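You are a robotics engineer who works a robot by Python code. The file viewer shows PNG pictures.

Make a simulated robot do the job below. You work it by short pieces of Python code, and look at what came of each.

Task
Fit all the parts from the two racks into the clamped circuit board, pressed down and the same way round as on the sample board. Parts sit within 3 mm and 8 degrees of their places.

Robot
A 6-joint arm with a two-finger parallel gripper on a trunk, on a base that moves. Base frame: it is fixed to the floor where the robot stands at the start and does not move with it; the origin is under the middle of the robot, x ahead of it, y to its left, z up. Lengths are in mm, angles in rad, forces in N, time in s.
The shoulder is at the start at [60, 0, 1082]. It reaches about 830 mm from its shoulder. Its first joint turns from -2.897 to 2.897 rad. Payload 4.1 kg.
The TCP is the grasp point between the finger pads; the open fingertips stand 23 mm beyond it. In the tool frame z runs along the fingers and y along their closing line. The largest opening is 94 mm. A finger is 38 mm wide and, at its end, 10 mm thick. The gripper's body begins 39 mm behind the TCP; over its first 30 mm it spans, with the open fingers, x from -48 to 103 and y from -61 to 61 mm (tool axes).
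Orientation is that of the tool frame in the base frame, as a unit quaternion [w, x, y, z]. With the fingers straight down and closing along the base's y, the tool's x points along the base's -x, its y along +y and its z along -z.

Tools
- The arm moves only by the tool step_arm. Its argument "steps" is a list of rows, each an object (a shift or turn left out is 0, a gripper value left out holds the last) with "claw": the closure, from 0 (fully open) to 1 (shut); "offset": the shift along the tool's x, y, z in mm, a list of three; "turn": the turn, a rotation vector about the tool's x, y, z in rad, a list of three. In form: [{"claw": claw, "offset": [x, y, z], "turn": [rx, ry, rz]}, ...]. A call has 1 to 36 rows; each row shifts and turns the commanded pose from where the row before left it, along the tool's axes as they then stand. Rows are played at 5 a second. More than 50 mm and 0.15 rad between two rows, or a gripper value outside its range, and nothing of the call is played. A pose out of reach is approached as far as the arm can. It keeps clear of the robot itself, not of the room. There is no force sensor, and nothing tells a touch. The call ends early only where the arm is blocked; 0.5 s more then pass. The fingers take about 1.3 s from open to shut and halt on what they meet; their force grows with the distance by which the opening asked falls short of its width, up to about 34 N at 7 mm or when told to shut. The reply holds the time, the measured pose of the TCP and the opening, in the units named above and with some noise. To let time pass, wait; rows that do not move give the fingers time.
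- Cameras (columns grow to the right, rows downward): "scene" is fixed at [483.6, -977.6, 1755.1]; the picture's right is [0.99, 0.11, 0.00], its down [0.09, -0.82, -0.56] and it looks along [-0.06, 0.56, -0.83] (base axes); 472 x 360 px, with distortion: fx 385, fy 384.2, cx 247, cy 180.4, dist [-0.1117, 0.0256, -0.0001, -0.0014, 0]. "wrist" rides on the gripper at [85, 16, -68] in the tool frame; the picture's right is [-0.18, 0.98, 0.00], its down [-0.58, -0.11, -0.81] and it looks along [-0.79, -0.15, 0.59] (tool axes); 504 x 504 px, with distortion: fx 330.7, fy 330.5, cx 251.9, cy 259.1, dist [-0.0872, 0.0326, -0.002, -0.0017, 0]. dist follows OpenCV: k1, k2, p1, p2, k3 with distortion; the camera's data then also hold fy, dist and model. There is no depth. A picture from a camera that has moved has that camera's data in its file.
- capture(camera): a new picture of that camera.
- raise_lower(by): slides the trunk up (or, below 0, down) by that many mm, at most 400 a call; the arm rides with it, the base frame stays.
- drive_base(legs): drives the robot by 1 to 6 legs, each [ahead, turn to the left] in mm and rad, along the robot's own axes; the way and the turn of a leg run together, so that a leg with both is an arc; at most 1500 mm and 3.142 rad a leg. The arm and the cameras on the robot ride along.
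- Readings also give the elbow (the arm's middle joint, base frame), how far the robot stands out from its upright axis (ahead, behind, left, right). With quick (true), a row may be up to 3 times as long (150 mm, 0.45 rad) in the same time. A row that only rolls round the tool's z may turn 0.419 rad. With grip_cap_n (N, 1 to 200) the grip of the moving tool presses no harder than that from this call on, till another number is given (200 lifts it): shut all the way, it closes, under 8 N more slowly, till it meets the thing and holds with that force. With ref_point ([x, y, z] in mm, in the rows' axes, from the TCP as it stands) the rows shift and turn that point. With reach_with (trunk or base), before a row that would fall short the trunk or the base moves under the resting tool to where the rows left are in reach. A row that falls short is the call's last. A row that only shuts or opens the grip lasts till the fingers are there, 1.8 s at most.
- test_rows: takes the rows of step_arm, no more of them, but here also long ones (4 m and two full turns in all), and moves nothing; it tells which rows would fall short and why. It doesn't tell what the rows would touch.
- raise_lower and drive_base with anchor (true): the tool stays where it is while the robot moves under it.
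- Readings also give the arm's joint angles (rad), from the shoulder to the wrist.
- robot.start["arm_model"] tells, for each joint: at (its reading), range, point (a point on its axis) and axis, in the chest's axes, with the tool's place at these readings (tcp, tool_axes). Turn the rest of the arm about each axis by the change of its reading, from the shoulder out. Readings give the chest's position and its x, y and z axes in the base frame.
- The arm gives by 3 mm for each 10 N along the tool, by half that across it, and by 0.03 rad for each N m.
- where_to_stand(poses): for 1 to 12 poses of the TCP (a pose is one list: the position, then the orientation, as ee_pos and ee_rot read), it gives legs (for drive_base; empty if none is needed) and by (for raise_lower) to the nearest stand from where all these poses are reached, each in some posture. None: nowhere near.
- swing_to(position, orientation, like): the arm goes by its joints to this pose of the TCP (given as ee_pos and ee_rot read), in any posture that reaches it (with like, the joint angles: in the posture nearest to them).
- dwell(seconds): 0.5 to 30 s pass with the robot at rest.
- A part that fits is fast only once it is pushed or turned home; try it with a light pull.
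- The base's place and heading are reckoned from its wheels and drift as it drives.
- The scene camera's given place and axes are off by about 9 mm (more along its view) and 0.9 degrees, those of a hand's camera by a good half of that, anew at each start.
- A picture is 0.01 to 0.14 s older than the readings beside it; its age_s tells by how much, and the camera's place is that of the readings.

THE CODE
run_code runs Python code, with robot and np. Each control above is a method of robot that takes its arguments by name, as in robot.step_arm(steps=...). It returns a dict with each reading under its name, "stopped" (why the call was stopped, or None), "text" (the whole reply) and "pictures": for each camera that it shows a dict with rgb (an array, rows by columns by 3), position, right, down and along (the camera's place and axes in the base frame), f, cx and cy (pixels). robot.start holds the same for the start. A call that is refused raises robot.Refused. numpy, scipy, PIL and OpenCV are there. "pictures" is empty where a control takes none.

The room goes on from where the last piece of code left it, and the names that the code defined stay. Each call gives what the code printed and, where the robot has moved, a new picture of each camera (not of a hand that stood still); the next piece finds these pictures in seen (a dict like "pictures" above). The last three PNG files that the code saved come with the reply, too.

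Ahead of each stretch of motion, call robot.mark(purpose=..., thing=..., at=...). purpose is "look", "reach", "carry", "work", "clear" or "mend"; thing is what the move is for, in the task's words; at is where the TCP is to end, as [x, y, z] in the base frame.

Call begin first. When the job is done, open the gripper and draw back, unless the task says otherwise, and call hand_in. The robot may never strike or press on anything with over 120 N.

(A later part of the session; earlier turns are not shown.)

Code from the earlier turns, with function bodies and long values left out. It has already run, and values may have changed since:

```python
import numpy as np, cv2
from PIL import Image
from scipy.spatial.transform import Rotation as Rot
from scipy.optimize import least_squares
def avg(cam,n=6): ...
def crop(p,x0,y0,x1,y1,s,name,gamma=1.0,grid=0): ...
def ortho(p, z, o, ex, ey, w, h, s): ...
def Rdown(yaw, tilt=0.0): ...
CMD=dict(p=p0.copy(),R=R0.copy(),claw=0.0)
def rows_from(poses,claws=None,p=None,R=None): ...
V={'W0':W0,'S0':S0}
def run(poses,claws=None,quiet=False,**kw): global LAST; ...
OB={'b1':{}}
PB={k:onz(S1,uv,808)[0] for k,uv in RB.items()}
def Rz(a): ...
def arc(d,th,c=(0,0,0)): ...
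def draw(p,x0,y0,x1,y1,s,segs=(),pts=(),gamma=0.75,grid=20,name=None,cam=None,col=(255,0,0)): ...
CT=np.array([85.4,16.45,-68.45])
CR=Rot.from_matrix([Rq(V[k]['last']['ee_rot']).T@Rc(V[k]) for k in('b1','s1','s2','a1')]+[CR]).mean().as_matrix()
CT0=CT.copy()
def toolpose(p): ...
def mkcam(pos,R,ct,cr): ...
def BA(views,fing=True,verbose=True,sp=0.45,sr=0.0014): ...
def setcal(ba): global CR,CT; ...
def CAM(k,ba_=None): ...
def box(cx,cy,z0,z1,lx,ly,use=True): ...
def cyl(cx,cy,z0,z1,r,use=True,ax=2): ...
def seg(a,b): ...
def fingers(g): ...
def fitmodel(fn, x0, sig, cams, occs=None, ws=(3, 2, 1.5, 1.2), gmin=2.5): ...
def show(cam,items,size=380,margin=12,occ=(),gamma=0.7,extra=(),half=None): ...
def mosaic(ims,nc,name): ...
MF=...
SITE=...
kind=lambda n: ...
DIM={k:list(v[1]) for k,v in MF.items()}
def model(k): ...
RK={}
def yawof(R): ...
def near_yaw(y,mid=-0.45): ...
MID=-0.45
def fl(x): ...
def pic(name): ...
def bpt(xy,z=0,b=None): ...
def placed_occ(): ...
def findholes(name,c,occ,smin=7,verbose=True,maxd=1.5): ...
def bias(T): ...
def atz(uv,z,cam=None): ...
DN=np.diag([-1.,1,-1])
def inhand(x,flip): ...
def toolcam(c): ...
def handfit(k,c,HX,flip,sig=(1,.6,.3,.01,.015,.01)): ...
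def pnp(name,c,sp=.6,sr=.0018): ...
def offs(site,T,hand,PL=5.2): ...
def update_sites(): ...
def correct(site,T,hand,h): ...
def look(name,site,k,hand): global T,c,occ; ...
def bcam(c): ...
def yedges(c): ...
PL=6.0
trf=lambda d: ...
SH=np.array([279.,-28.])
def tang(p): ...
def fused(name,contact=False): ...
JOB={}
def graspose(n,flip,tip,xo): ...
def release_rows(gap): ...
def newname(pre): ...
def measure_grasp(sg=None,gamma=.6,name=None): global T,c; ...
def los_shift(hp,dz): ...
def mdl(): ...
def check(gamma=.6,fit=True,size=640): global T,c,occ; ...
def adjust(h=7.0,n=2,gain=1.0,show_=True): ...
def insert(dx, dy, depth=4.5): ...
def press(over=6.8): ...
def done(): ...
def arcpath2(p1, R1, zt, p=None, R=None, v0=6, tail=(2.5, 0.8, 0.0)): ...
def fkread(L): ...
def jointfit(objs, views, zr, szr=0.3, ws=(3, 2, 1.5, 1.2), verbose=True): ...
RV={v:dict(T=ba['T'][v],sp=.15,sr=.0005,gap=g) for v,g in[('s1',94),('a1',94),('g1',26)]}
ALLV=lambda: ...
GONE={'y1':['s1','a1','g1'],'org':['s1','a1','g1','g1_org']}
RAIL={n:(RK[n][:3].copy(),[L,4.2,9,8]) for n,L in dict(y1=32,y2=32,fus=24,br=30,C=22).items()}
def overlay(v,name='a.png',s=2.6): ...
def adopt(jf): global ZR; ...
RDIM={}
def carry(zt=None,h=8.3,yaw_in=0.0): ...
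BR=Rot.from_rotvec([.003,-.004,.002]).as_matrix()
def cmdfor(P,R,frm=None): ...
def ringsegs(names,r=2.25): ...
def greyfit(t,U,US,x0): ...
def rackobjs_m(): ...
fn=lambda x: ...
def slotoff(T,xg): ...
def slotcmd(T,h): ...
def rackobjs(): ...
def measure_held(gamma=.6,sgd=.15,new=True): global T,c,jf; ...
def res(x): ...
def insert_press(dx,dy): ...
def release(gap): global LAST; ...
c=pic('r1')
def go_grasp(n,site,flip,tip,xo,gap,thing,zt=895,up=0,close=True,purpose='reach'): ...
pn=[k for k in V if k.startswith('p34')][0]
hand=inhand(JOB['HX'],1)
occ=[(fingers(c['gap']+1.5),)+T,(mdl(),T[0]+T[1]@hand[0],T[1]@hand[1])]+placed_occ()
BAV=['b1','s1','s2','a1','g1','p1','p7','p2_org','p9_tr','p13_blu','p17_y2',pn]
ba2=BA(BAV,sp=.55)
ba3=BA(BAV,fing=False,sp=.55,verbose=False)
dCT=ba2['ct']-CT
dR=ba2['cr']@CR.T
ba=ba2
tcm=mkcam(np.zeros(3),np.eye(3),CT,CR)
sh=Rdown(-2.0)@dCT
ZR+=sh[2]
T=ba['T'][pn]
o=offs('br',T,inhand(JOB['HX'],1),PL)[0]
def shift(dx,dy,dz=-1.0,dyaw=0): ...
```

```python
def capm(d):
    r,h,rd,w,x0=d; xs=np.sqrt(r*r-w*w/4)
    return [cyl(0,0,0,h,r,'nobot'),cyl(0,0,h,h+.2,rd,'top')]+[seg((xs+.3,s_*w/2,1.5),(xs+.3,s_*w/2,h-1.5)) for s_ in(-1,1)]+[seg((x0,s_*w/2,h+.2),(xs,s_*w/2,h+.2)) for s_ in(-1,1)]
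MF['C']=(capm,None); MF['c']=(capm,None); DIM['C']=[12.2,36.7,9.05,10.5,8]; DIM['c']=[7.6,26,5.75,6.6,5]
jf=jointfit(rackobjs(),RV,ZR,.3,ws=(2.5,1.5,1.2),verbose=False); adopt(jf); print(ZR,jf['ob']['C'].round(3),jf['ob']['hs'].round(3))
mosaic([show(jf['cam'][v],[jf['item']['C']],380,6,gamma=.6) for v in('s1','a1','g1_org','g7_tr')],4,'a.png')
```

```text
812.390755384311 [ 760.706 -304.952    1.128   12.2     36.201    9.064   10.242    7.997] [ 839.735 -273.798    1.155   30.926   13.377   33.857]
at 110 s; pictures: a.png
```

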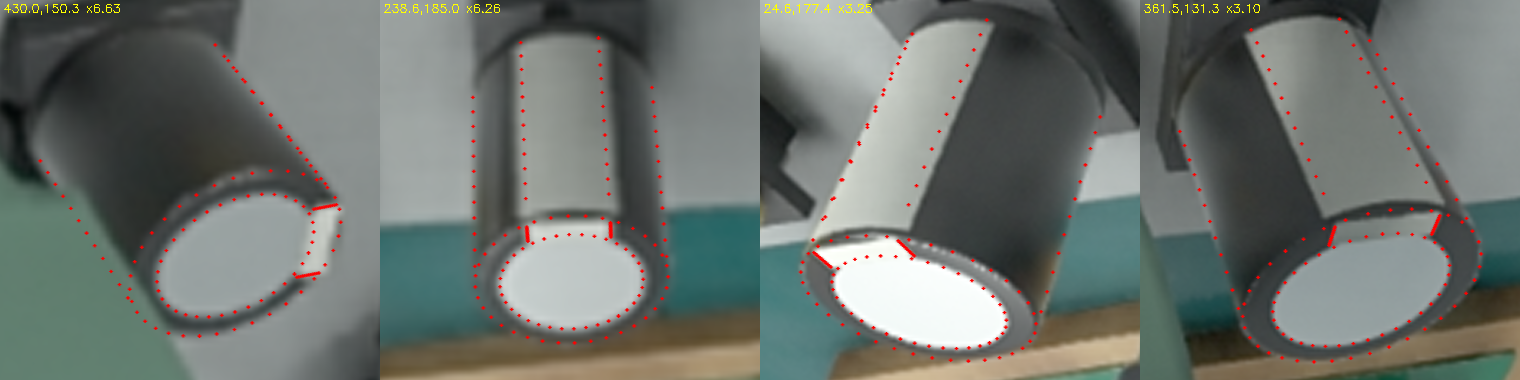

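```python
def capm(d):
    r,h,rd,w,ws=d; xs=np.sqrt(r*r-ws*ws/4); x0=.68*r; x1=.9*r
    return [cyl(0,0,0,h,r,'nobot'),cyl(0,0,h,h+.2,rd,'top')]+[seg((xs+.15,s_*ws/2,2),(xs+.15,s_*ws/2,h-2)) for s_ in(-1,1)]+[seg((x0,s_*w/2,h+.2),(x1,s_*w/2,h+.2)) for s_ in(-1,1)]
MF['C']=(capm,None); MF['c']=(capm,None); DIM['C']=[12.25,36.2,9.05,10.2,13]; DIM['c']=[7.6,25.8,5.75,6.5,8.3]
def cmdfor(P,R,frm=None):
    r=np.linalg.norm(P[:2]-SH); d=(P[:2]-SH)/r; w=(1-np.cos(yawof(R)+2.06))/2
    b=np.r_[B0+w*BF+d*np.interp(r,[270,330,400,500,620],[-1.0,-.6,-.2,.2,.2]),np.interp(r,[270,400,500,620],[1.7,1.6,3.0,3.6])]
    return P-b,BR.T@R
B0=np.array([0.1,-2.1]); BF=np.array([-.8,-1.6])
release(14)
r=go_grasp('C','C2',0,19,2,37,'big capacitor',zt=900)
measure_held(sgd=.15,gamma=.5)
```

```text
t 110.6 stop None pos [513.1, -302.8, 850.8] err [ 0.9 -2.6  1.2] [ 0.0026 -0.0061  0.0011] gap 13.7 q [0.686, 0.565, 0.0, 2.187, 0.009, 0.389, -1.96] chest [219.8, -18.7, 1081.2]
placed ['y2', 'org', 'tr', 'blu', 'y1', 'fus', 'grey', 'br']
14 rows, opening set at 5
t 114.3 stop None pos [761.0, -303.4, 853.5] err [-1.1 -4.1  2.4] [ 0.0019 -0.0023  0.0033] gap 23.6 q [0.333, 0.976, 0.0, 1.321, -0.002, 0.846, -1.641] chest [219.2, -20.3, 1081.3]
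h38_C tool-cmd [-0.7 -3.3  2.2] [ 1.5 -1.8  3.6]
ZR 812.38 tool-cmd [-1.1  -3.49  2.38] read corr [-0.37 -0.17  0.18] ['Ry1', 'Rfus', 'Rbr', 'RC', 'Rorg', 'Rgrey'] gap 23.6
before closing [ 1.9  -0.73 41.12] [ 1.2 -2.7  4.3]
held [ 1.89 -0.09 41.12] [ 0.1 -2.3  5. ] dims [12.06 36.12  9.04 10.11 11.94] [0.19 0.11] 0.42
at 114 s; pictures: scene, wrist, a.png
```

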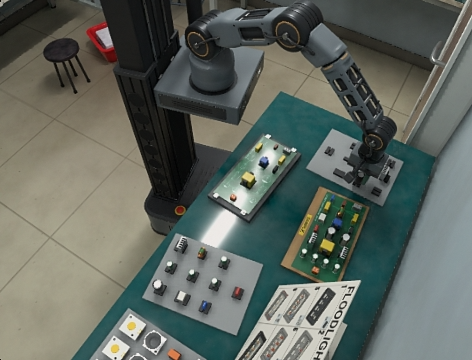

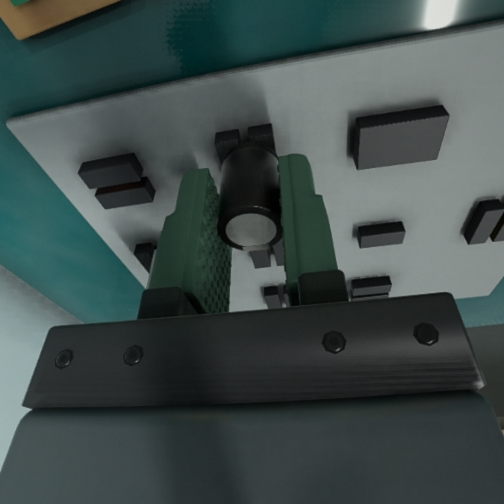

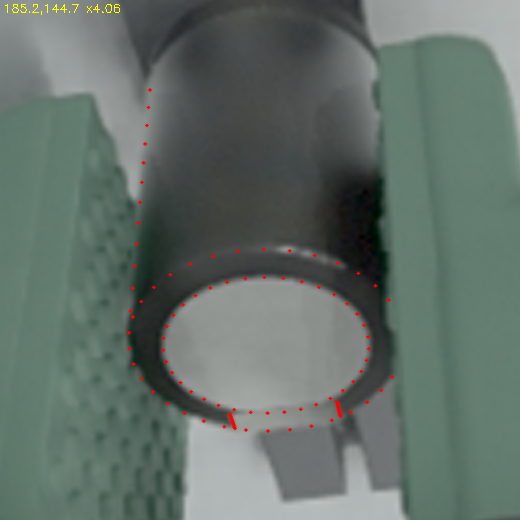

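```python
JOB['hp']=los_shift(JOB['hp'],-0.1)
carry(zt=912,yaw_in=JOB['rv'][2])
```

```text
29 rows
t 120.3 stop None pos [483.3, -343.1, 873.2] err [-1.4 -3.8  1.8] [ 0.002  -0.0047  0.0043] gap 23.6 q [0.812, 0.529, 0.0, 2.142, 0.002, 0.471, 1.058] chest [219.2, -20.4, 1081.2]
p39_C tool-cmd [-1.7 -3.6  2. ] [ 1.9 -4.8  4.3]
hand fit - assumed [0.08 0.02 0.01] [-0.4  1.7  0.3] [0.15 0.12] 0.48
pnp n 12 [ 0.53  0.39 -0.24] [0.9 0.3 0.2] rms px 0.05
C2 origin off [ 1.72 -0.3   8.44] tips off [ 1.72 -0.3   2.44] rot mrad [0.6 0.  2.5]
bias [-1.18 -3.19  1.76] [ 2.8 -4.5  4.5]
at 120 s; pictures: scene, wrist, a.png
```

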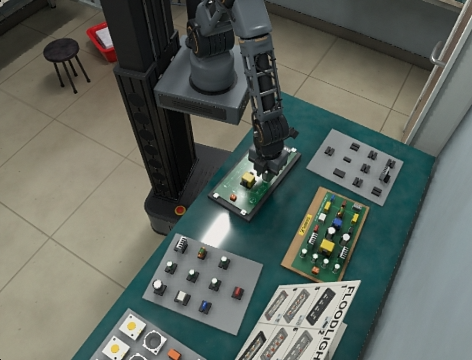

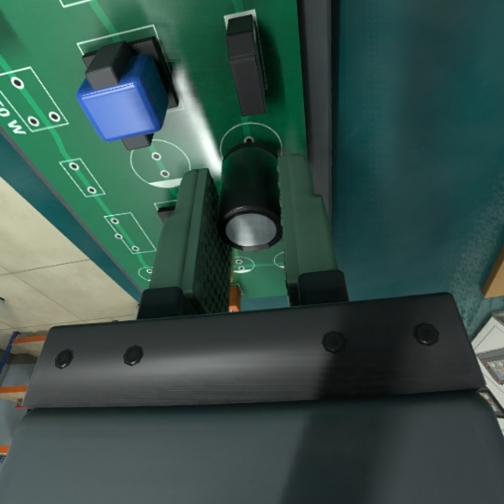

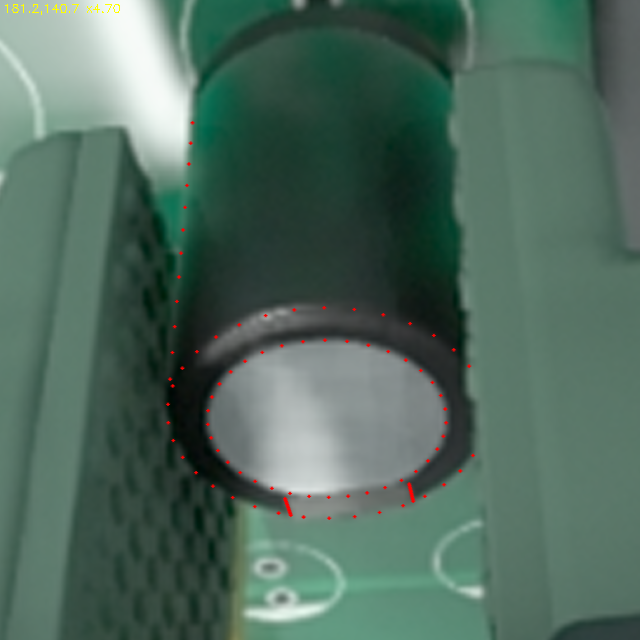

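```python
def auto(lim=1.15):
    # centre (with a check if the way is long), lower the pins, press
    o=JOB['off'][0]
    if np.hypot(o[0],o[1])>lim:
        g=max(0,1-0.35/np.hypot(o[0],o[1])); shift(-o[0]*g,-o[1]*g,min(0,7.3-o[2])); o=JOB['off'][0]
    if np.hypot(o[0],o[1])>lim: print('STILL OFF'); return
    insert_press(-o[0]*.72,-o[1]*.72)
auto()
```

```text
t 121.1 stop None pos [486.2, -340.9, 870.5] err [ 0.7 -2.7  0.2] [ 0.0003 -0.0057  0.0043] gap 23.6 q [0.806, 0.529, 0.0, 2.147, 0.003, 0.464, 1.061] chest [219.3, -20.4, 1081.3]
p40_C tool-cmd [-0.1 -2.   1. ] [ 0.8 -6.3  4.2]
hand fit - assumed [ 0.09 -0.04  0.01] [0.8 2.1 0. ] [0.15 0.12] 0.48
pnp n 12 [-0.64 -0.3   0.57] [0.5 0.8 0.5] rms px 0.05
C2 origin off [-0.65 -0.01  7.1 ] tips off [-0.64  0.    1.1 ] rot mrad [ 2.2 -0.8  2.7]
bias [-0.71 -2.27  1.56] [ 1.3 -5.5  4.7]
t 122.3 stop None pos [484.7, -341.4, 868.3] err [-0.6 -2.8  3.6] [ 0.002  -0.0047  0.0026] gap 23.6 q [0.808, 0.541, 0.0, 2.14, 0.003, 0.459, 1.059] chest [219.0, -20.1, 1081.3]
p41_C tool-cmd [-1.  -2.4  3.7] [ 2.2 -4.3  3.2]
hand fit - assumed [ 0.1  -0.07  0.01] [1.3 2.  0.4] [0.15 0.11] 0.51
pnp n 12 [ 0.13 -0.34 -0.01] [ 0.8 -0.1  0.3] rms px 0.05
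C2 origin off [0.27 0.05 3.68] tips off [ 0.27  0.05 -2.32] rot mrad [0.4 0.2 1.5]
bias [-0.83 -2.76  3.74] [ 3.  -4.4  3.5]
t 123.1 stop None pos [483.0, -341.3, 863.2] err [-2.3 -2.7  6.5] [ 0.002  -0.0047  0.0026] gap 23.6 q [0.808, 0.555, 0.0, 2.136, 0.002, 0.45, 1.063] chest [220.5, -18.2, 1081.6]
p42_C tool-cmd [-2.  -2.6  7.3] [ 2.4 -4.7  2.9]
hand fit - assumed [ 0.04 -0.02  0.  ] [0.1 1.1 0.2] [0.15 0.12] 0.47
pnp n 11 [ 1.11 -0.16  0.42] [ 0.4 -0.3  0.3] rms px 0.04
C2 origin off [ 0.31  0.03 -0.31] tips off [ 0.3   0.03 -6.31] rot mrad [1.  0.2 1.2]
bias [-0.89 -2.77  7.69] [ 2.8 -5.   3.2]
at 123 s; pictures: scene, wrist, a.png
```

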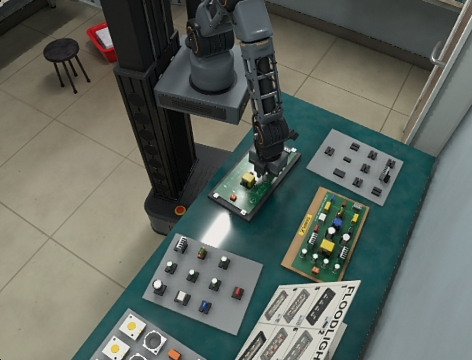

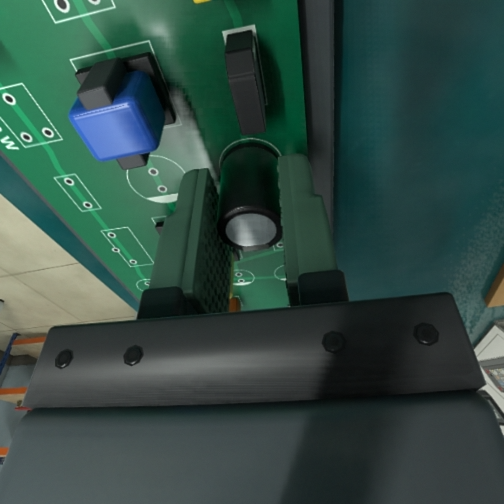

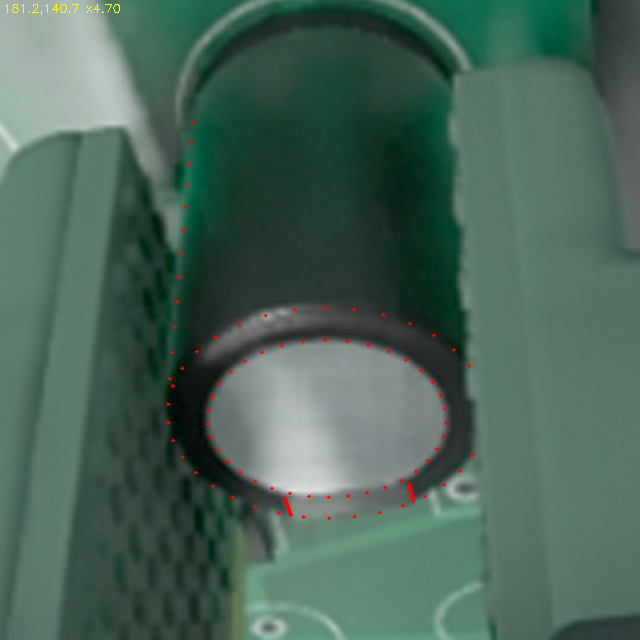

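```python
def hsm(d):
    L,W,H,tp,tf,tw,tt,tz=d
    P=[box(0,-W/2+tp/2,0,H,L,tp)]+[box(x,tp/2,0,H,tf,W-tp,'top' if 0<i<5 else True) for i,x in enumerate(np.linspace(-L/2+tf/2,L/2-tf/2,6))]
    return P+[box(0,-W/2-tt/2,4,tz,tw,tt,'nobot')]
def hsm(d):
    L,W,H,tp,tf,tw,tt,tz=d; y0=-W/2; y1=W/2; S=[]
    S+=[seg((-L/2,y0,H),(L/2,y0,H))]
    for s_ in(-1,1): S+=[seg((s_*L/2,y0,H),(s_*L/2,y1,H)),seg((s_*L/2,y0,0),(s_*L/2,y0,H)),seg((s_*L/2,y1,0),(s_*L/2,y1,H)),seg((s_*L/2,y0,0),(s_*L/2,y1,0))]
    return S+[box(0,0,0,H,L,W,False),box(0,y0-tt/2,4,tz,tw,tt,'nobot')]
MF['hs']=(hsm,None); DIM['hs']=[32,13,35,3,1.4,15,4.5,23]
sm=ba['samp']; Rs_=Rz(sm[3]); sc=[CAM(k) for k in('s1','s2')]; ims=[]
for n in('hs1','hs2'):
    pos=sm[:3]+Rs_@np.r_[SITE[n],0.3]
    occs=[[(model(kind(m)),sm[:3]+Rs_@np.r_[SITE[m],0],Rs_) for m in('tr','C1','C2','red')]+[(fingers(94),)+ba['T'][v]] for v in('s1','s2')]
    fn=lambda x:(hsm(x[2:]),pos+Rs_@np.r_[x[:2],0],Rs_)
    x,sd,e=fitmodel(fn,[0,0]+DIM['hs'],[.7,.7,.5,.5,1,.01,.01,2,1,3],sc,occs); print(n,x.round(2),sd.round(1),e); ims+=[show(sc[i],[fn(x)],380,6,occs[i]) for i in(0,1)]
mosaic(ims,4,'a.png')
# outlines against holes
def lineY(c,Y,X0,X1):
    o=ortho(c,ba['board'][2],bpt(((X0+X1)/2,Y)),ba['Rb'][:2,0],ba['Rb'][:2,1],X1-X0,4,10)[...,0].mean(1); o=np.maximum(o-np.median(o),0)**2; return Y+((np.arange(len(o))-len(o)/2)/10*o).sum()/o.sum()
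for v in('b1','p9_tr'):
    c_=CAM(v)
    for n,Y0,Y1 in(('hs1',-48,-32.5),('hs2',39.8,55.5)):
        a,b=lineY(c_,Y0,32,43),lineY(c_,Y1,32,43); h=ba['holes']; print(v,n,round(b-a,2),'centre-holes',round((a+b)/2-(h[n+'.0'][1]+h[n+'.2'][1])/2,2),'third',round(h[n+'.1'][1]-(h[n+'.0'][1]+h[n+'.2'][1])/2,2))
c_=CAM('b1'); print('y1 outline',lineY(c_,-35.5,-80,-68)-lineY(c_,-48.7,-80,-68))
```

```text
hs1 [-0.35  0.25 31.95 13.11 32.38  3.    1.4  14.61  4.33 24.36] [0.1 0.1 0.1 0.1 0.1 0.  0.  0.1 0.1 0.2] 0.38
hs2 [-0.46  0.01 32.01 12.89 32.36  3.    1.4  14.64  4.27 24.22] [0.2 0.2 0.1 0.2 0.2 0.  0.  0.1 0.1 0.2] 0.4
b1 hs1 15.59 centre-holes 3.98 third -4.51
b1 hs2 15.85 centre-holes 3.75 third -4.49
p9_tr hs1 15.66 centre-holes 3.92 third -4.51
p9_tr hs2 15.66 centre-holes 3.95 third -4.49
y1 outline 12.727235162004256
at 123 s; pictures: a.png
```

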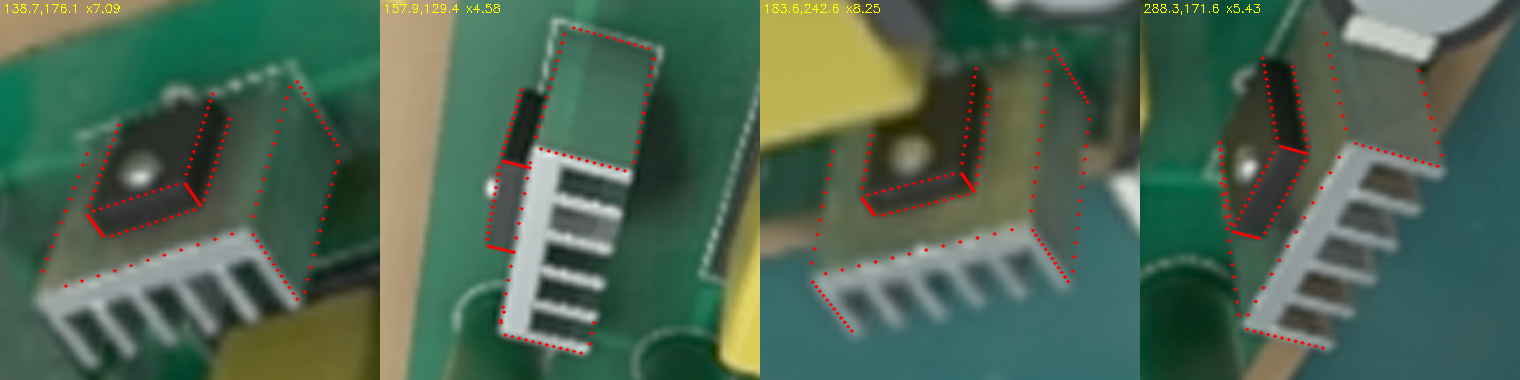

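```python
HSO=4.45; update_sites(); DIM['hs']=[32,13.1,35,3,1.4,14.6,4.3,24.5]; RK['hs']=np.array([839.6,-272.6,1.15])
jf=jointfit(rackobjs(),RV,ZR,.3,ws=(2.5,1.5,1.2),verbose=False); adopt(jf); print(ZR,jf['ob']['hs'].round(3))
mosaic([show(jf['cam'][v],[jf['item']['hs']],380,6,gamma=.6) for v in('a1','h20_fus','h33_br2','h28_br')],4,'a.png')
```

```text
812.362751873963 [ 839.445 -273.583    1.132   30.948   13.317   33.512    3.       1.4     14.575    4.347   24.29 ]
at 123 s; pictures: a.png
```

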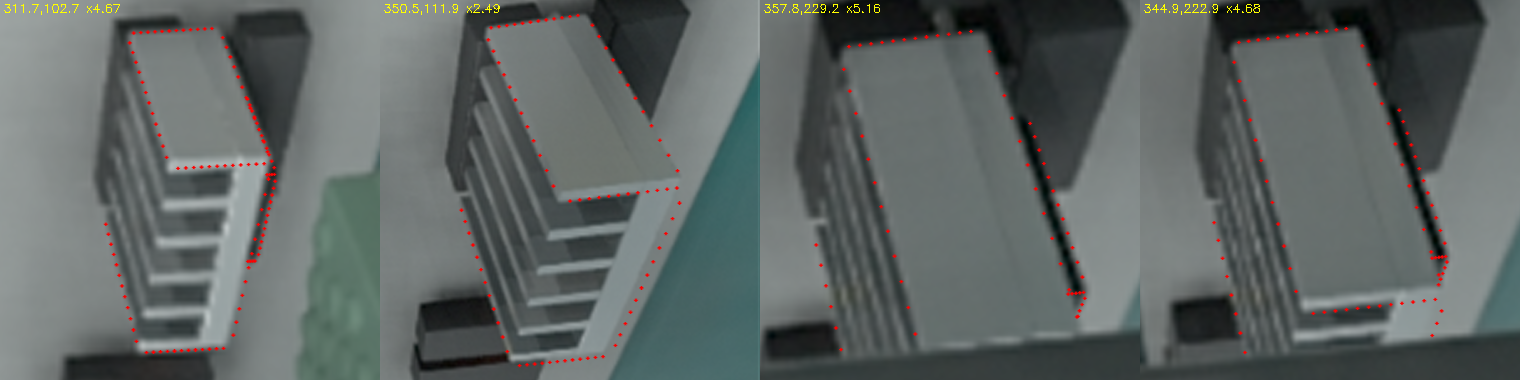

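```python
def hsm(d):
    L,W,H,tp,tf,tw,tt,tz=d; y0=-W/2; y1=W/2; S=[seg((-L/2,y0,H),(L/2,y0,H))]
    for s_ in(-1,1): S+=[seg((s_*L/2,y0,H),(s_*L/2,y1,H)),seg((s_*L/2,y0,0),(s_*L/2,y0,H)),seg((s_*L/2,y1,0),(s_*L/2,y1,H)),seg((s_*L/2,y0,0),(s_*L/2,y1,0))]
    for i,x in enumerate(np.linspace(-L/2+tf/2,L/2-tf/2,6)):
        for s_ in(-1,1):
            if (i,s_) not in((0,-1),(5,1)): S.append(seg((x+s_*tf/2,y0+tp+1,H),(x+s_*tf/2,y1,H)))
    return S+[box(0,0,0,H,L,W,False),box(0,y0-tt/2,4,tz,tw,tt,'nobot')]
MF['hs']=(hsm,None); DIM['hs']=[32,13.1,32.2,3,1.4,14.6,4.3,24.3]; RK['hs']=np.array([839.3,-274.1,1.14])
jf=jointfit(rackobjs(),RV,ZR,.3,ws=(1.5,1.2,1.0),verbose=False); adopt(jf); print(ZR,jf['ob']['hs'].round(3)); DIM['hs']=RDIM['hs']
mosaic([show(jf['cam'][v],[jf['item']['hs']],380,6,gamma=.6) for v in('a1','h20_fus','h28_br')],3,'b.png')
YO=0
def graspose(n,flip,tip,xo):
    x=RK[n]; R=Rdown(near_yaw(x[2]+np.pi*flip,MID)); yo=(2.4*(-1 if flip else 1)) if kind(n)=='hs' else 0
    return np.array([x[0],x[1],ZR+tip+23])-xo*R[:,0]-yo*R[:,1],R
B0=np.array([-0.2,-2.4]); BF=np.array([-.4,-.8])
release(30)
r=go_grasp('hs','hs2',1,13,3,32,'heat sink',zt=905,close=False)
c=pic('ghs'); draw(c,170,110,330,290,4.5,name='a.png',gamma=.6)
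```

```text
812.3852364669993 [ 839.375 -273.985    1.139   31.788   13.306   31.988    2.996    1.463   14.79     4.217   24.083]
t 124.0 stop None pos [485.3, -342.8, 863.7] err [-0.  -4.2  1.2] [ 0.0009 -0.003   0.0043] gap 29.6 q [0.805, 0.553, 0.0, 2.138, 0.0, 0.452, 1.066] chest [220.5, -19.1, 1081.0]
placed ['y2', 'org', 'tr', 'blu', 'y1', 'fus', 'grey', 'br', 'C2']
15 rows, opening set at 4
t 127.1 stop None pos [839.5, -278.1, 849.8] err [-0.8 -2.9  5. ] [ 0.0019 -0.0023 -0.0006] gap 31.6 q [0.236, 1.194, 0.0, 0.904, 0.0, 1.044, 1.59] chest [220.5, -19.0, 1081.1]
ghs tool-cmd [-0.9 -2.8  4.4] [ 2.5 -3.7  0.5]
at 127 s; pictures: scene, wrist, b.png, a.png
```

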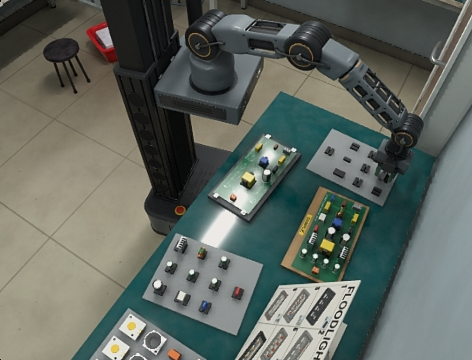

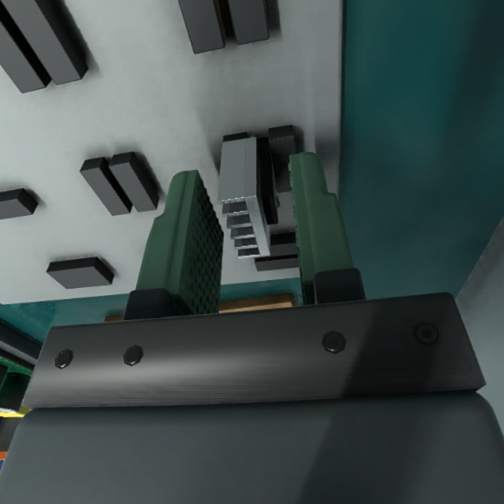

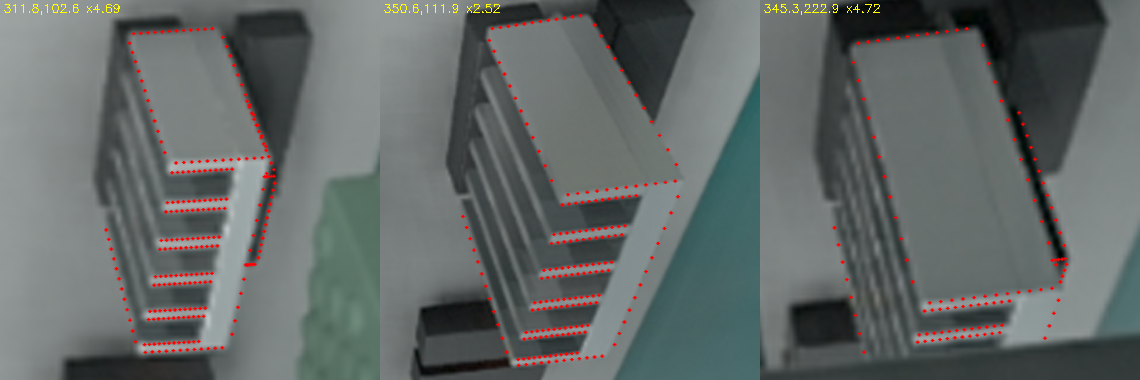

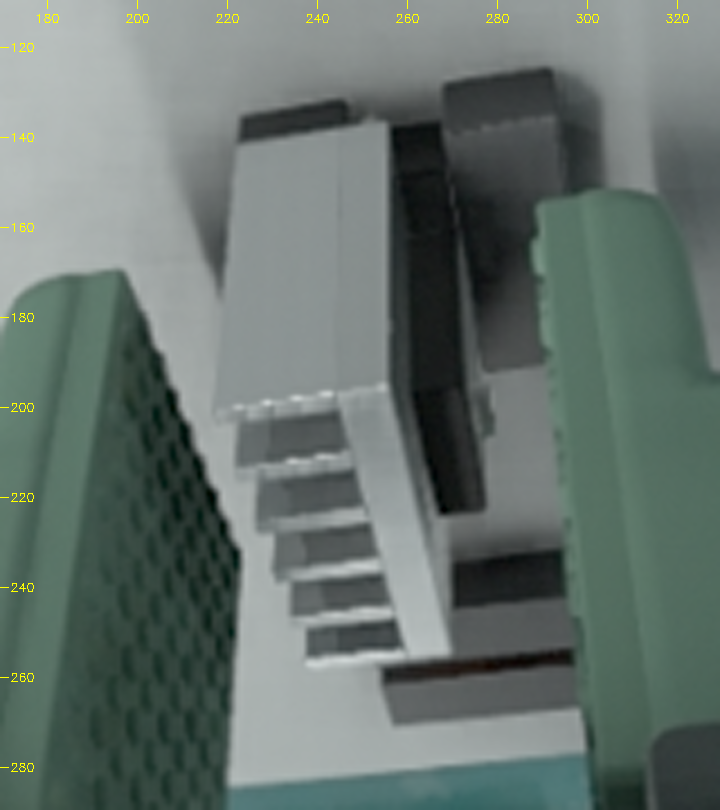

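```python
RV['ghs']=dict(T=toolpose(V['ghs']),sp=.5,sr=.0012,gap=32)
def measure_held(gamma=.6,sgd=.15,new=True,y0=-.1,sy=.5,x0=None,syaw=.005):
    global c,T,jf
    J=JOB; n,k,flip=J['n'],J['k'],J['flip']
    if new:
        J['hname']=newname('h'); c=pic(J['hname']); GONE.setdefault(n,list(RV)); RV[J['hname']]=dict(T=toolpose(V[J['hname']]),sp=.5,sr=.0012,gap=c['gap']+1.5)
    name=J['hname']; O=rackobjs()
    jf=jointfit(O,RV,ZR,.3,ws=(2.5,1.5,1.2) if k!='hs' else(1.6,1.2,1.0),verbose=False); adopt(jf); T=jf['T'][name]; c.update(jf['cam'][name]); c['T']=T
    print('ZR',round(ZR,2),'tool-cmd',(T[0]-CMD['p']).round(2),'read corr',(T[0]-RV[name]['T'][0]).round(2),[m[1] for m in jf['M'] if m[0]==name],'gap',c['gap'])
    t=toolcam(c); oc=[(fingers(c['gap']+3.0),np.zeros(3),np.eye(3))]; d0=np.array(RDIM[n]); x=RK[n]
    hp=(np.r_[x[:2],ZR]-T[0])@T[1]; rv=Rot.from_matrix(T[1].T@Rz(x[2])@(DN@Rz(np.pi*flip)).T).as_rotvec(); print('before closing',hp.round(2),(rv*1e3).round(1))
    fn=lambda x:(MF[k][0](x[6:]),)+inhand(x,flip); rnd=k in('c','C')
    x,sd,e=fitmodel(fn,np.r_[hp[0] if x0 is None else x0,y0,hp[2],0,rv[1],rv[2] if rnd else 0,d0],np.r_[1,sy,.05,.003,.002,syaw,np.full(len(d0),sgd)],[t],[oc],ws=(3,2,1.5,1.2) if k!='hs' else (1.6,1.3,1.1,1))
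    print('held',x[:3].round(2),(x[3:6]*1e3).round(1),'dims',x[6:].round(2),sd[:2].round(2),e)
    J.update(hp=x[:3].copy(),rv=x[3:6].copy(),dims=list(x[6:]))
    Image.fromarray(show(t,[fn(x)],520,22,oc,gamma)).save('a.png')
r=run([(CMD['p'],CMD['R'])],[1.0])
measure_held(y0=-2.3,sy=1)
crop(c,235,125,275,148,18,'b.png',gamma=.6,grid=5)
```

```text
t 128.1 stop None pos [839.6, -278.1, 849.3] err [-0.7 -2.9  4.5] [ 0.0019 -0.0023 -0.0006] gap 16.5 q [0.236, 1.196, 0.0, 0.902, 0.0, 1.044, 1.59] chest [220.6, -19.0, 1081.1]
h43_hs tool-cmd [-0.8 -2.8  3.9] [ 2.6 -3.7  0.5]
ZR 812.4 tool-cmd [-0.39 -1.91  3.58] read corr [ 0.39  0.87 -0.3 ] ['Ry2', 'Rfus', 'Rbr', 'RC', 'Rorg'] gap 16.5
before closing [ 2.58 -1.98 35.99] [-0.5  0.1  8.3]
held [ 2.44 -2.3  35.99] [-1.5 -0.2 -0.3] dims [32.05 13.21 31.99  3.    1.52 14.27  4.48 23.7 ] [0.08 0.09] 0.48
at 128 s; pictures: scene, wrist, a.png, b.png
```

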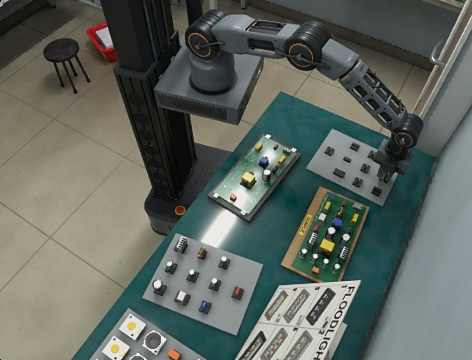

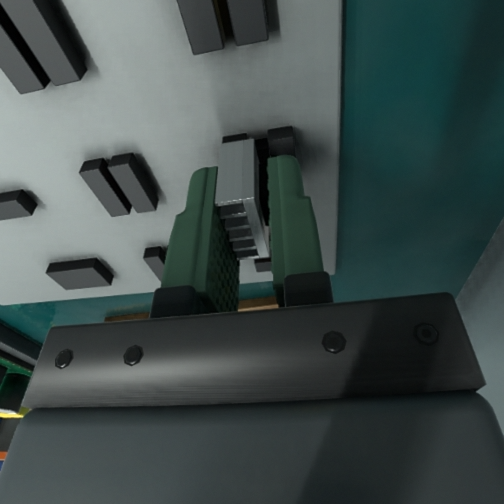

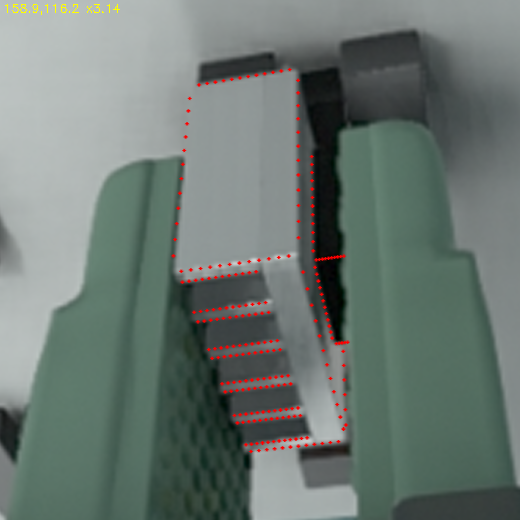

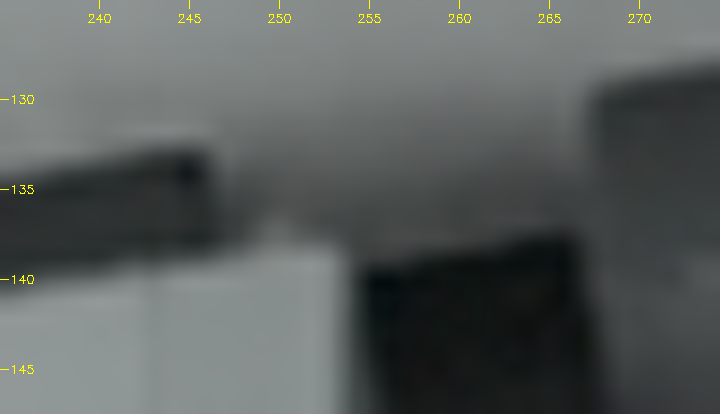

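```python
print(atz((250,136.2),42,tcm),'expected',2.44+12.5+.45,-2.3+HSO+.15)
carry(zt=908)
```

```text
[15.46101213  2.25763661 42.        ] expected 15.389999999999999 2.3000000000000003
29 rows
t 134.2 stop None pos [474.8, -379.4, 868.3] err [ 0.4 -3.6  1.9] [ 0.0049 -0.0031  0.0021] gap 16.4 q [0.881, 0.592, 0.0, 2.039, 0.002, 0.515, -2.143] chest [220.6, -19.2, 1081.0]
p44_hs tool-cmd [ 0.  -3.3  2.5] [ 4.8 -2.9  0.9]
hand fit - assumed [-0.04  0.04  0.01] [-2.3 -1.3  1.4] [0.08 0.07] 0.43
pnp n 15 [-0.74 -0.4  -0.74] [ 1.1  0.1 -0.5] rms px 0.07
hs2 origin off [0.49 0.18 8.41] tips off [0.48 0.17 2.41] rot mrad [-2.4  2.1 -1.5]
bias [-0.72 -3.65  1.74] [ 6.  -2.8  0.5]
at 134 s; pictures: scene, wrist, a.png
```

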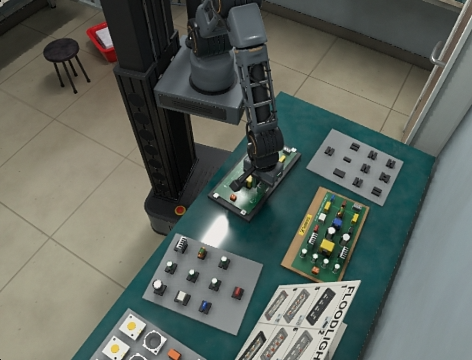

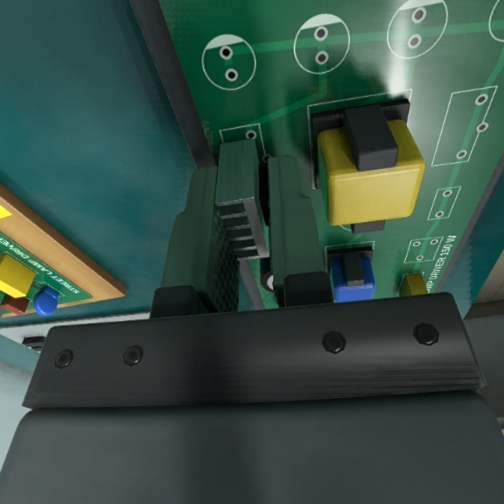

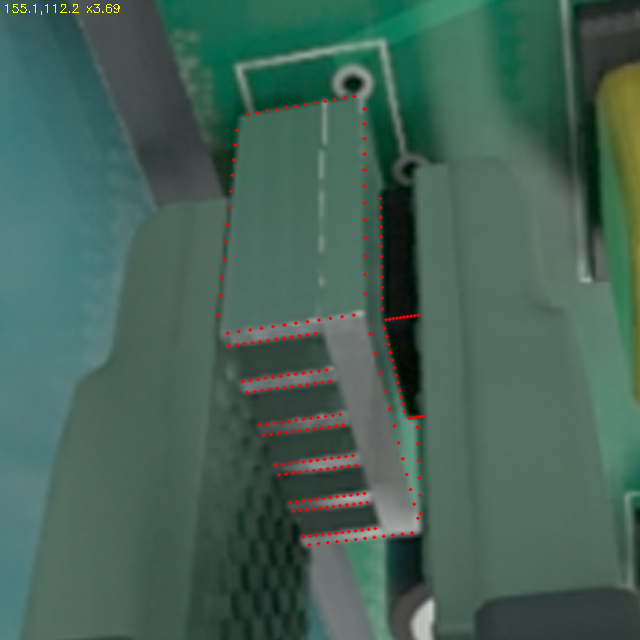

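```python
auto()
```

```text
t 135.5 stop None pos [474.5, -379.0, 861.4] err [ 0.1 -3.6  1.9] [ 0.0049 -0.0031  0.0021] gap 16.4 q [0.88, 0.607, 0.0, 2.039, 0.002, 0.497, -2.143] chest [220.6, -19.1, 1081.1]
p45_hs tool-cmd [ 0.2 -3.   2.3] [ 5.7 -2.9  1.5]
hand fit - assumed [-0.04  0.03  0.01] [-1.8 -1.7  0.5] [0.08 0.07] 0.43
pnp n 14 [-0.93 -0.28 -0.39] [ 0.3  0.1 -1.3] rms px 0.06
hs2 origin off [-0.19 -0.19  1.69] tips off [-0.2  -0.2  -4.31] rot mrad [-2.5  2.1 -1.8]
bias [-0.77 -3.26  1.94] [ 6.  -2.8  0.2]
t 136.4 stop None pos [473.4, -377.4, 859.4] err [-1.  -2.   7.7] [0.0028 0.0003 0.0021] gap 16.4 q [0.88, 0.618, 0.0, 2.035, -0.002, 0.494, -2.14] chest [219.1, -18.3, 1082.4]
p46_hs tool-cmd [-0.9 -2.3  7.9] [ 3.2 -0.6  1.5]
hand fit - assumed [-0.05  0.04  0.  ] [-3.  -1.5  1.4] [0.1  0.07] 0.43
pnp n 14 [ 0.48 -0.77 -0.46] [ 1.6 -0.4 -0.8] rms px 0.06
hs2 origin off [-0.42 -0.01 -0.58] tips off [-0.42 -0.03 -6.58] rot mrad [-3.5  0.1 -1.3]
bias [-0.45 -3.09  7.42] [ 4.7 -1.   0.7]
at 136 s; pictures: scene, wrist, a.png
```

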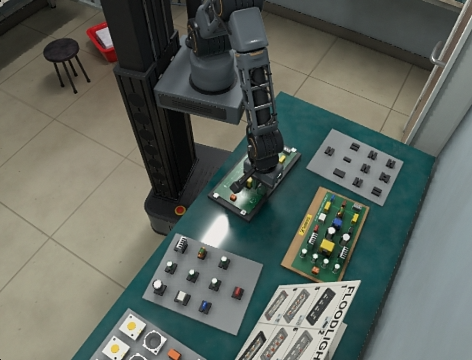

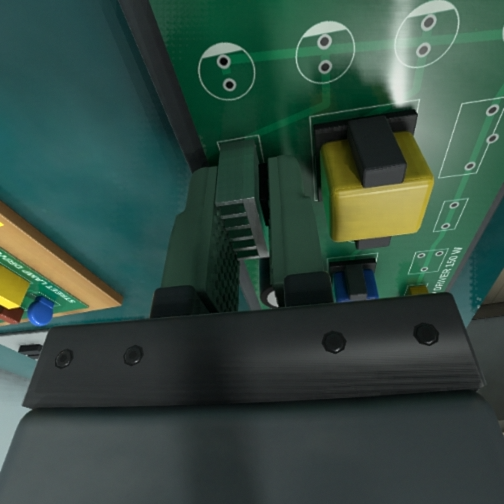

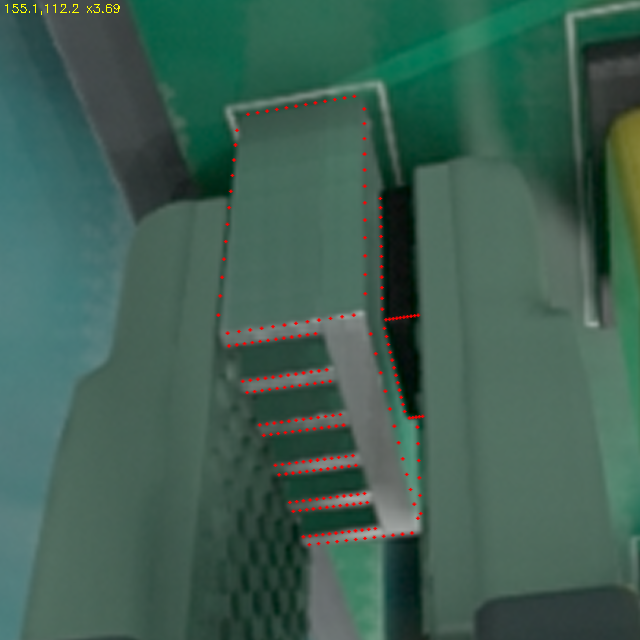

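```python
release(22)
Sn=avg('scene',3); crop(Sn,145,228,255,320,12,'a.png',gamma=.75)
c0=(218.6,-17.2,-0.18)
def endpose(L,c=c0):
    for d,th in L: c=arc(d,th,c)
    return c
def legclear(L):
    c=c0; m=1e9
    for d,th in L:
        for f in np.linspace(0,1,20):
            q=arc(d*f,th*f+1e-9,c)
            for pt in[(503,-8),(519,28)]:
                v=np.abs(Rz(-q[2])[:2,:2]@(np.array(pt)-q[:2]))-np.array([255-60,268-60]); m=min(m,np.linalg.norm(np.maximum(v,0))-60)
        c=arc(d,th,c)
    return m
for hd in(-0.6,-0.75,-0.9,-1.05):
  for t1 in(0,-.2,-.4,-.6):
    def res(x):
        e=endpose([(x[0],t1),(x[1],hd-c0[2]-t1)]); return [e[0]+60*np.cos(hd)-176,e[1]+60*np.sin(hd)+155]
    f=least_squares(res,[-150,150]); L=[(f.x[0],t1),(f.x[1],hd-c0[2]-t1)]
    if f.cost<1: print(hd,np.round(L,2).tolist(),'clear',round(legclear(L)),np.round(endpose(L),1))
```

```text
t 137.3 stop None pos [472.1, -377.5, 859.6] err [-2.3 -2.1  2.4] [ 0.0056 -0.0004  0.0021] gap 21.5 q [0.881, 0.613, 0.0, 2.039, -0.002, 0.494, -2.142] chest [219.5, -18.8, 1081.0]
placed ['y2', 'org', 'tr', 'blu', 'y1', 'fus', 'grey', 'br', 'C2', 'hs2']
-0.6 [[-629.09, 0.0], [573.79, -0.42]] clear 23 [ 126.5 -121.1   -0.6]
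-0.6 [[-648.92, -0.2], [602.44, -0.22]] clear 23 [ 126.5 -121.1   -0.6]
-0.6 [[-664.52, -0.4], [626.88, -0.02]] clear 23 [ 126.5 -121.1   -0.6]
-0.6 [[-675.87, -0.6], [647.12, 0.18]] clear 23 [ 126.5 -121.1   -0.6]
-0.75 [[-446.02, 0.0], [399.55, -0.57]] clear 23 [ 132.1 -114.1   -0.8]
-0.75 [[-456.58, -0.2], [418.64, -0.37]] clear 23 [ 132.1 -114.1   -0.8]
-0.75 [[-464.15, -0.4], [434.71, -0.17]] clear 23 [ 132.1 -114.1   -0.8]
-0.75 [[-468.69, -0.6], [447.79, 0.03]] clear 23 [ 132.1 -114.1   -0.8]
-0.9 [[-337.69, 0.0], [300.65, -0.72]] clear 23 [ 138.7 -108.    -0.9]
-0.9 [[-342.76, -0.2], [313.92, -0.52]] clear 23 [ 138.7 -108.    -0.9]
-0.9 [[-345.57, -0.4], [324.88, -0.32]] clear 23 [ 138.7 -108.    -0.9]
-0.9 [[-346.1, -0.6], [333.56, -0.12]] clear 23 [ 138.7 -108.    -0.9]
-1.05 [[-265.41, 0.0], [238.44, -0.87]] clear 23 [ 146.1 -103.    -1. ]
-1.05 [[-266.82, -0.2], [247.69, -0.67]] clear 23 [ 146.1 -103.    -1.1]
-1.05 [[-266.46, -0.4], [255.09, -0.47]] clear 23 [ 146.1 -103.    -1.1]
-1.05 [[-264.3, -0.6], [260.68, -0.27]] clear 23 [ 146.1 -103.    -1.1]
at 137 s; pictures: scene, wrist, a.png
```

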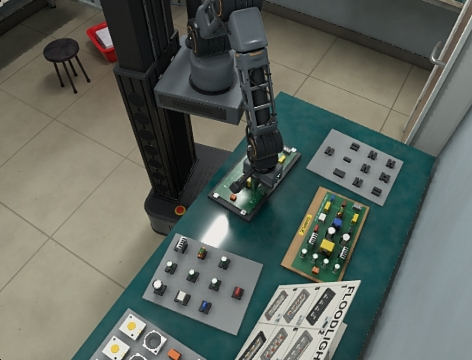

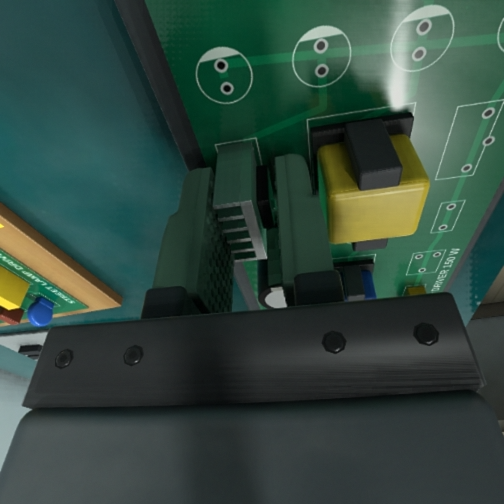

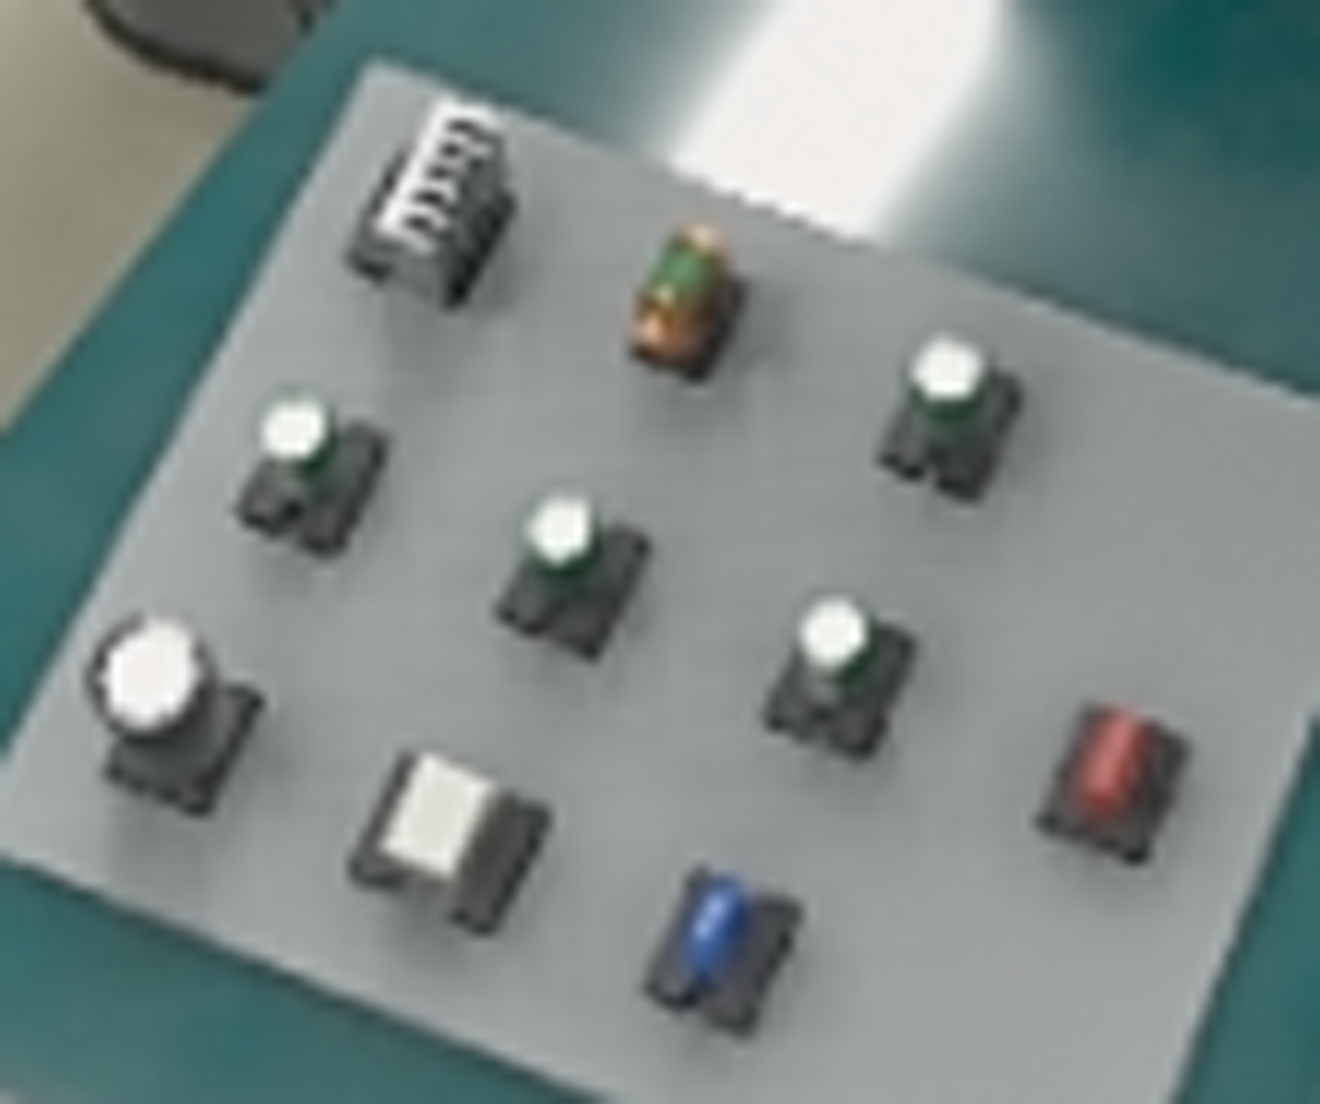

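```python
best=[]
for hd in(-1.3,-1.45,-1.6,-1.75):
  for t1 in(0,-.2,-.4,-.6,-.8):
    def res(x):
        e=endpose([(x[0],t1),(x[1],hd-c0[2]-t1)]); return [e[0]+60*np.cos(hd)-178,e[1]+60*np.sin(hd)+157]
    f=least_squares(res,[-150,150]); L=[(f.x[0],t1),(f.x[1],hd-c0[2]-t1)]
    if f.cost<1: print(hd,np.round(L,2).tolist(),'clear',round(legclear(L)),'end clear',round(legclear([(1e-3,0)]) ),np.round(endpose(L),2))
def teststand2(c,pt,yaw,zs):
    H=Rz(c0[2]-c[2]); R=H@Rdown(yaw); ps=[(np.r_[c0[:2],0]+H@np.array([pt[0]-c[0],pt[1]-c[1],z]),R) for z in zs]
    mid=(np.array([620,-200,950.]),Rdown(-.3)); return robot.test_rows(steps=rows_from([(CMD['p']+[0,0,90],CMD['R']),mid]+ps))['text'][:150]
cB=(178-60*np.cos(-1.45),-157-60*np.sin(-1.45),-1.45)
for n in('var','rel','red','hs1','c1'):
    print(n,[teststand2(cB,bpt(SITE[n]),y,(915,845)) for y in(1.08,-2.06)])
for n in('var','red','C','hs'):
    print('rack',n,[teststand2(cB,PB[n],y,(905,838)) for y in(1.33,-1.81)])
```

```text
-1.3 [[-185.89, 0.0], [180.22, -1.12]] clear 23 end clear 23 [161.95 -99.19  -1.3 ]
-1.3 [[-182.74, -0.2], [184.24, -0.92]] clear 23 end clear 23 [161.95 -99.19  -1.3 ]
-1.3 [[-178.34, -0.4], [186.9, -0.72]] clear 23 end clear 23 [161.95 -99.19  -1.3 ]
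-1.3 [[-172.69, -0.6], [188.27, -0.52]] clear 23 end clear 23 [161.95 -99.19  -1.3 ]
-1.3 [[-165.74, -0.8], [188.35, -0.32]] clear 23 end clear 23 [161.95 -99.19  -1.3 ]
-1.45 [[-151.45, 0.0], [157.92, -1.27]] clear 23 end clear 23 [170.77 -97.44  -1.45]
-1.45 [[-146.64, -0.2], [159.8, -1.07]] clear 23 end clear 23 [170.77 -97.44  -1.45]
-1.45 [[-140.8, -0.4], [160.54, -0.87]] clear 23 end clear 23 [170.77 -97.44  -1.45]
-1.45 [[-133.94, -0.6], [160.2, -0.67]] clear 23 end clear 23 [170.77 -97.44  -1.45]
-1.45 [[-126.04, -0.8], [158.79, -0.47]] clear 23 end clear 23 [170.77 -97.44  -1.45]
-1.6 [[-123.39, 0.0], [142.86, -1.42]] clear 8 end clear 23 [179.75 -97.03  -1.6 ]
-1.6 [[-117.22, -0.2], [142.86, -1.22]] clear 10 end clear 23 [179.75 -97.03  -1.6 ]
-1.6 [[-110.21, -0.4], [141.91, -1.02]] clear 13 end clear 23 [179.75 -97.03  -1.6 ]
-1.6 [[-102.37, -0.6], [140.04, -0.82]] clear 15 end clear 23 [179.75 -97.03  -1.6 ]
-1.6 [[-93.68, -0.8], [137.29, -0.62]] clear 9 end clear 23 [179.75 -97.03  -1.6 ]
-1.75 [[-99.84, 0.0], [133.26, -1.57]] clear -5 end clear 23 [188.69 -97.96  -1.75]
-1.75 [[-92.52, -0.2], [131.55, -1.37]] clear -6 end clear 23 [188.69 -97.96  -1.75]
-1.75 [[-84.54, -0.4], [129.04, -1.17]] clear -3 end clear 23 [188.69 -97.96  -1.75]
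-1.75 [[-75.88, -0.6], [125.76, -0.97]] clear -3 end clear 23 [188.69 -97.96  -1.75]
-1.75 [[-66.52, -0.8], [121.74, -0.77]] clear -12 end clear 23 [188.69 -97.96  -1.75]
var ['would fall short: row 3, 4 (row 3: joint 3 at its end (1 is at the shoulder); short by 290.0 mm and 1.571 rad; another posture of the arm reaches the ', 'would fall short: row 3, 4 (row 3: joint 3 at its end (1 is at the shoulder); short by 291.0 mm and 0.297 rad; another posture of the arm reaches the ']
rel ['would fall short: row 3, 4 (row 3: joint 3 at its end (1 is at the shoulder); short by 187.0 mm and 1.169 rad; the last pose is in reach with the trun', 'would fall short: row 3, 4 (row 3: joint 3 at its end (1 is at the shoulder); short by 185.0 mm and 0.209 rad; the last pose is in reach with the trun']
red ["would fall short: row 4 (row 4: the arm would meet the robot's body; short by 33.0 mm and 0.0 rad; the last pose is in reach with the trunk moved by -", "would fall short: row 4 (row 4: the arm would meet the robot's body; short by 34.0 mm and 0.0 rad; the last pose is in reach with the trunk moved by -"]
hs1 ['every row is in reach', 'every row is in reach']
c1 ['every row is in reach', 'every row is in reach']
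rack var ['every row is in reach', 'every row is in reach']
rack red ['every row is in reach', 'every row is in reach']
rack C ['every row is in reach', 'every row is in reach']
rack hs ['every row is in reach', 'every row is in reach']
at 137 s; pictures: scene, wrist
```

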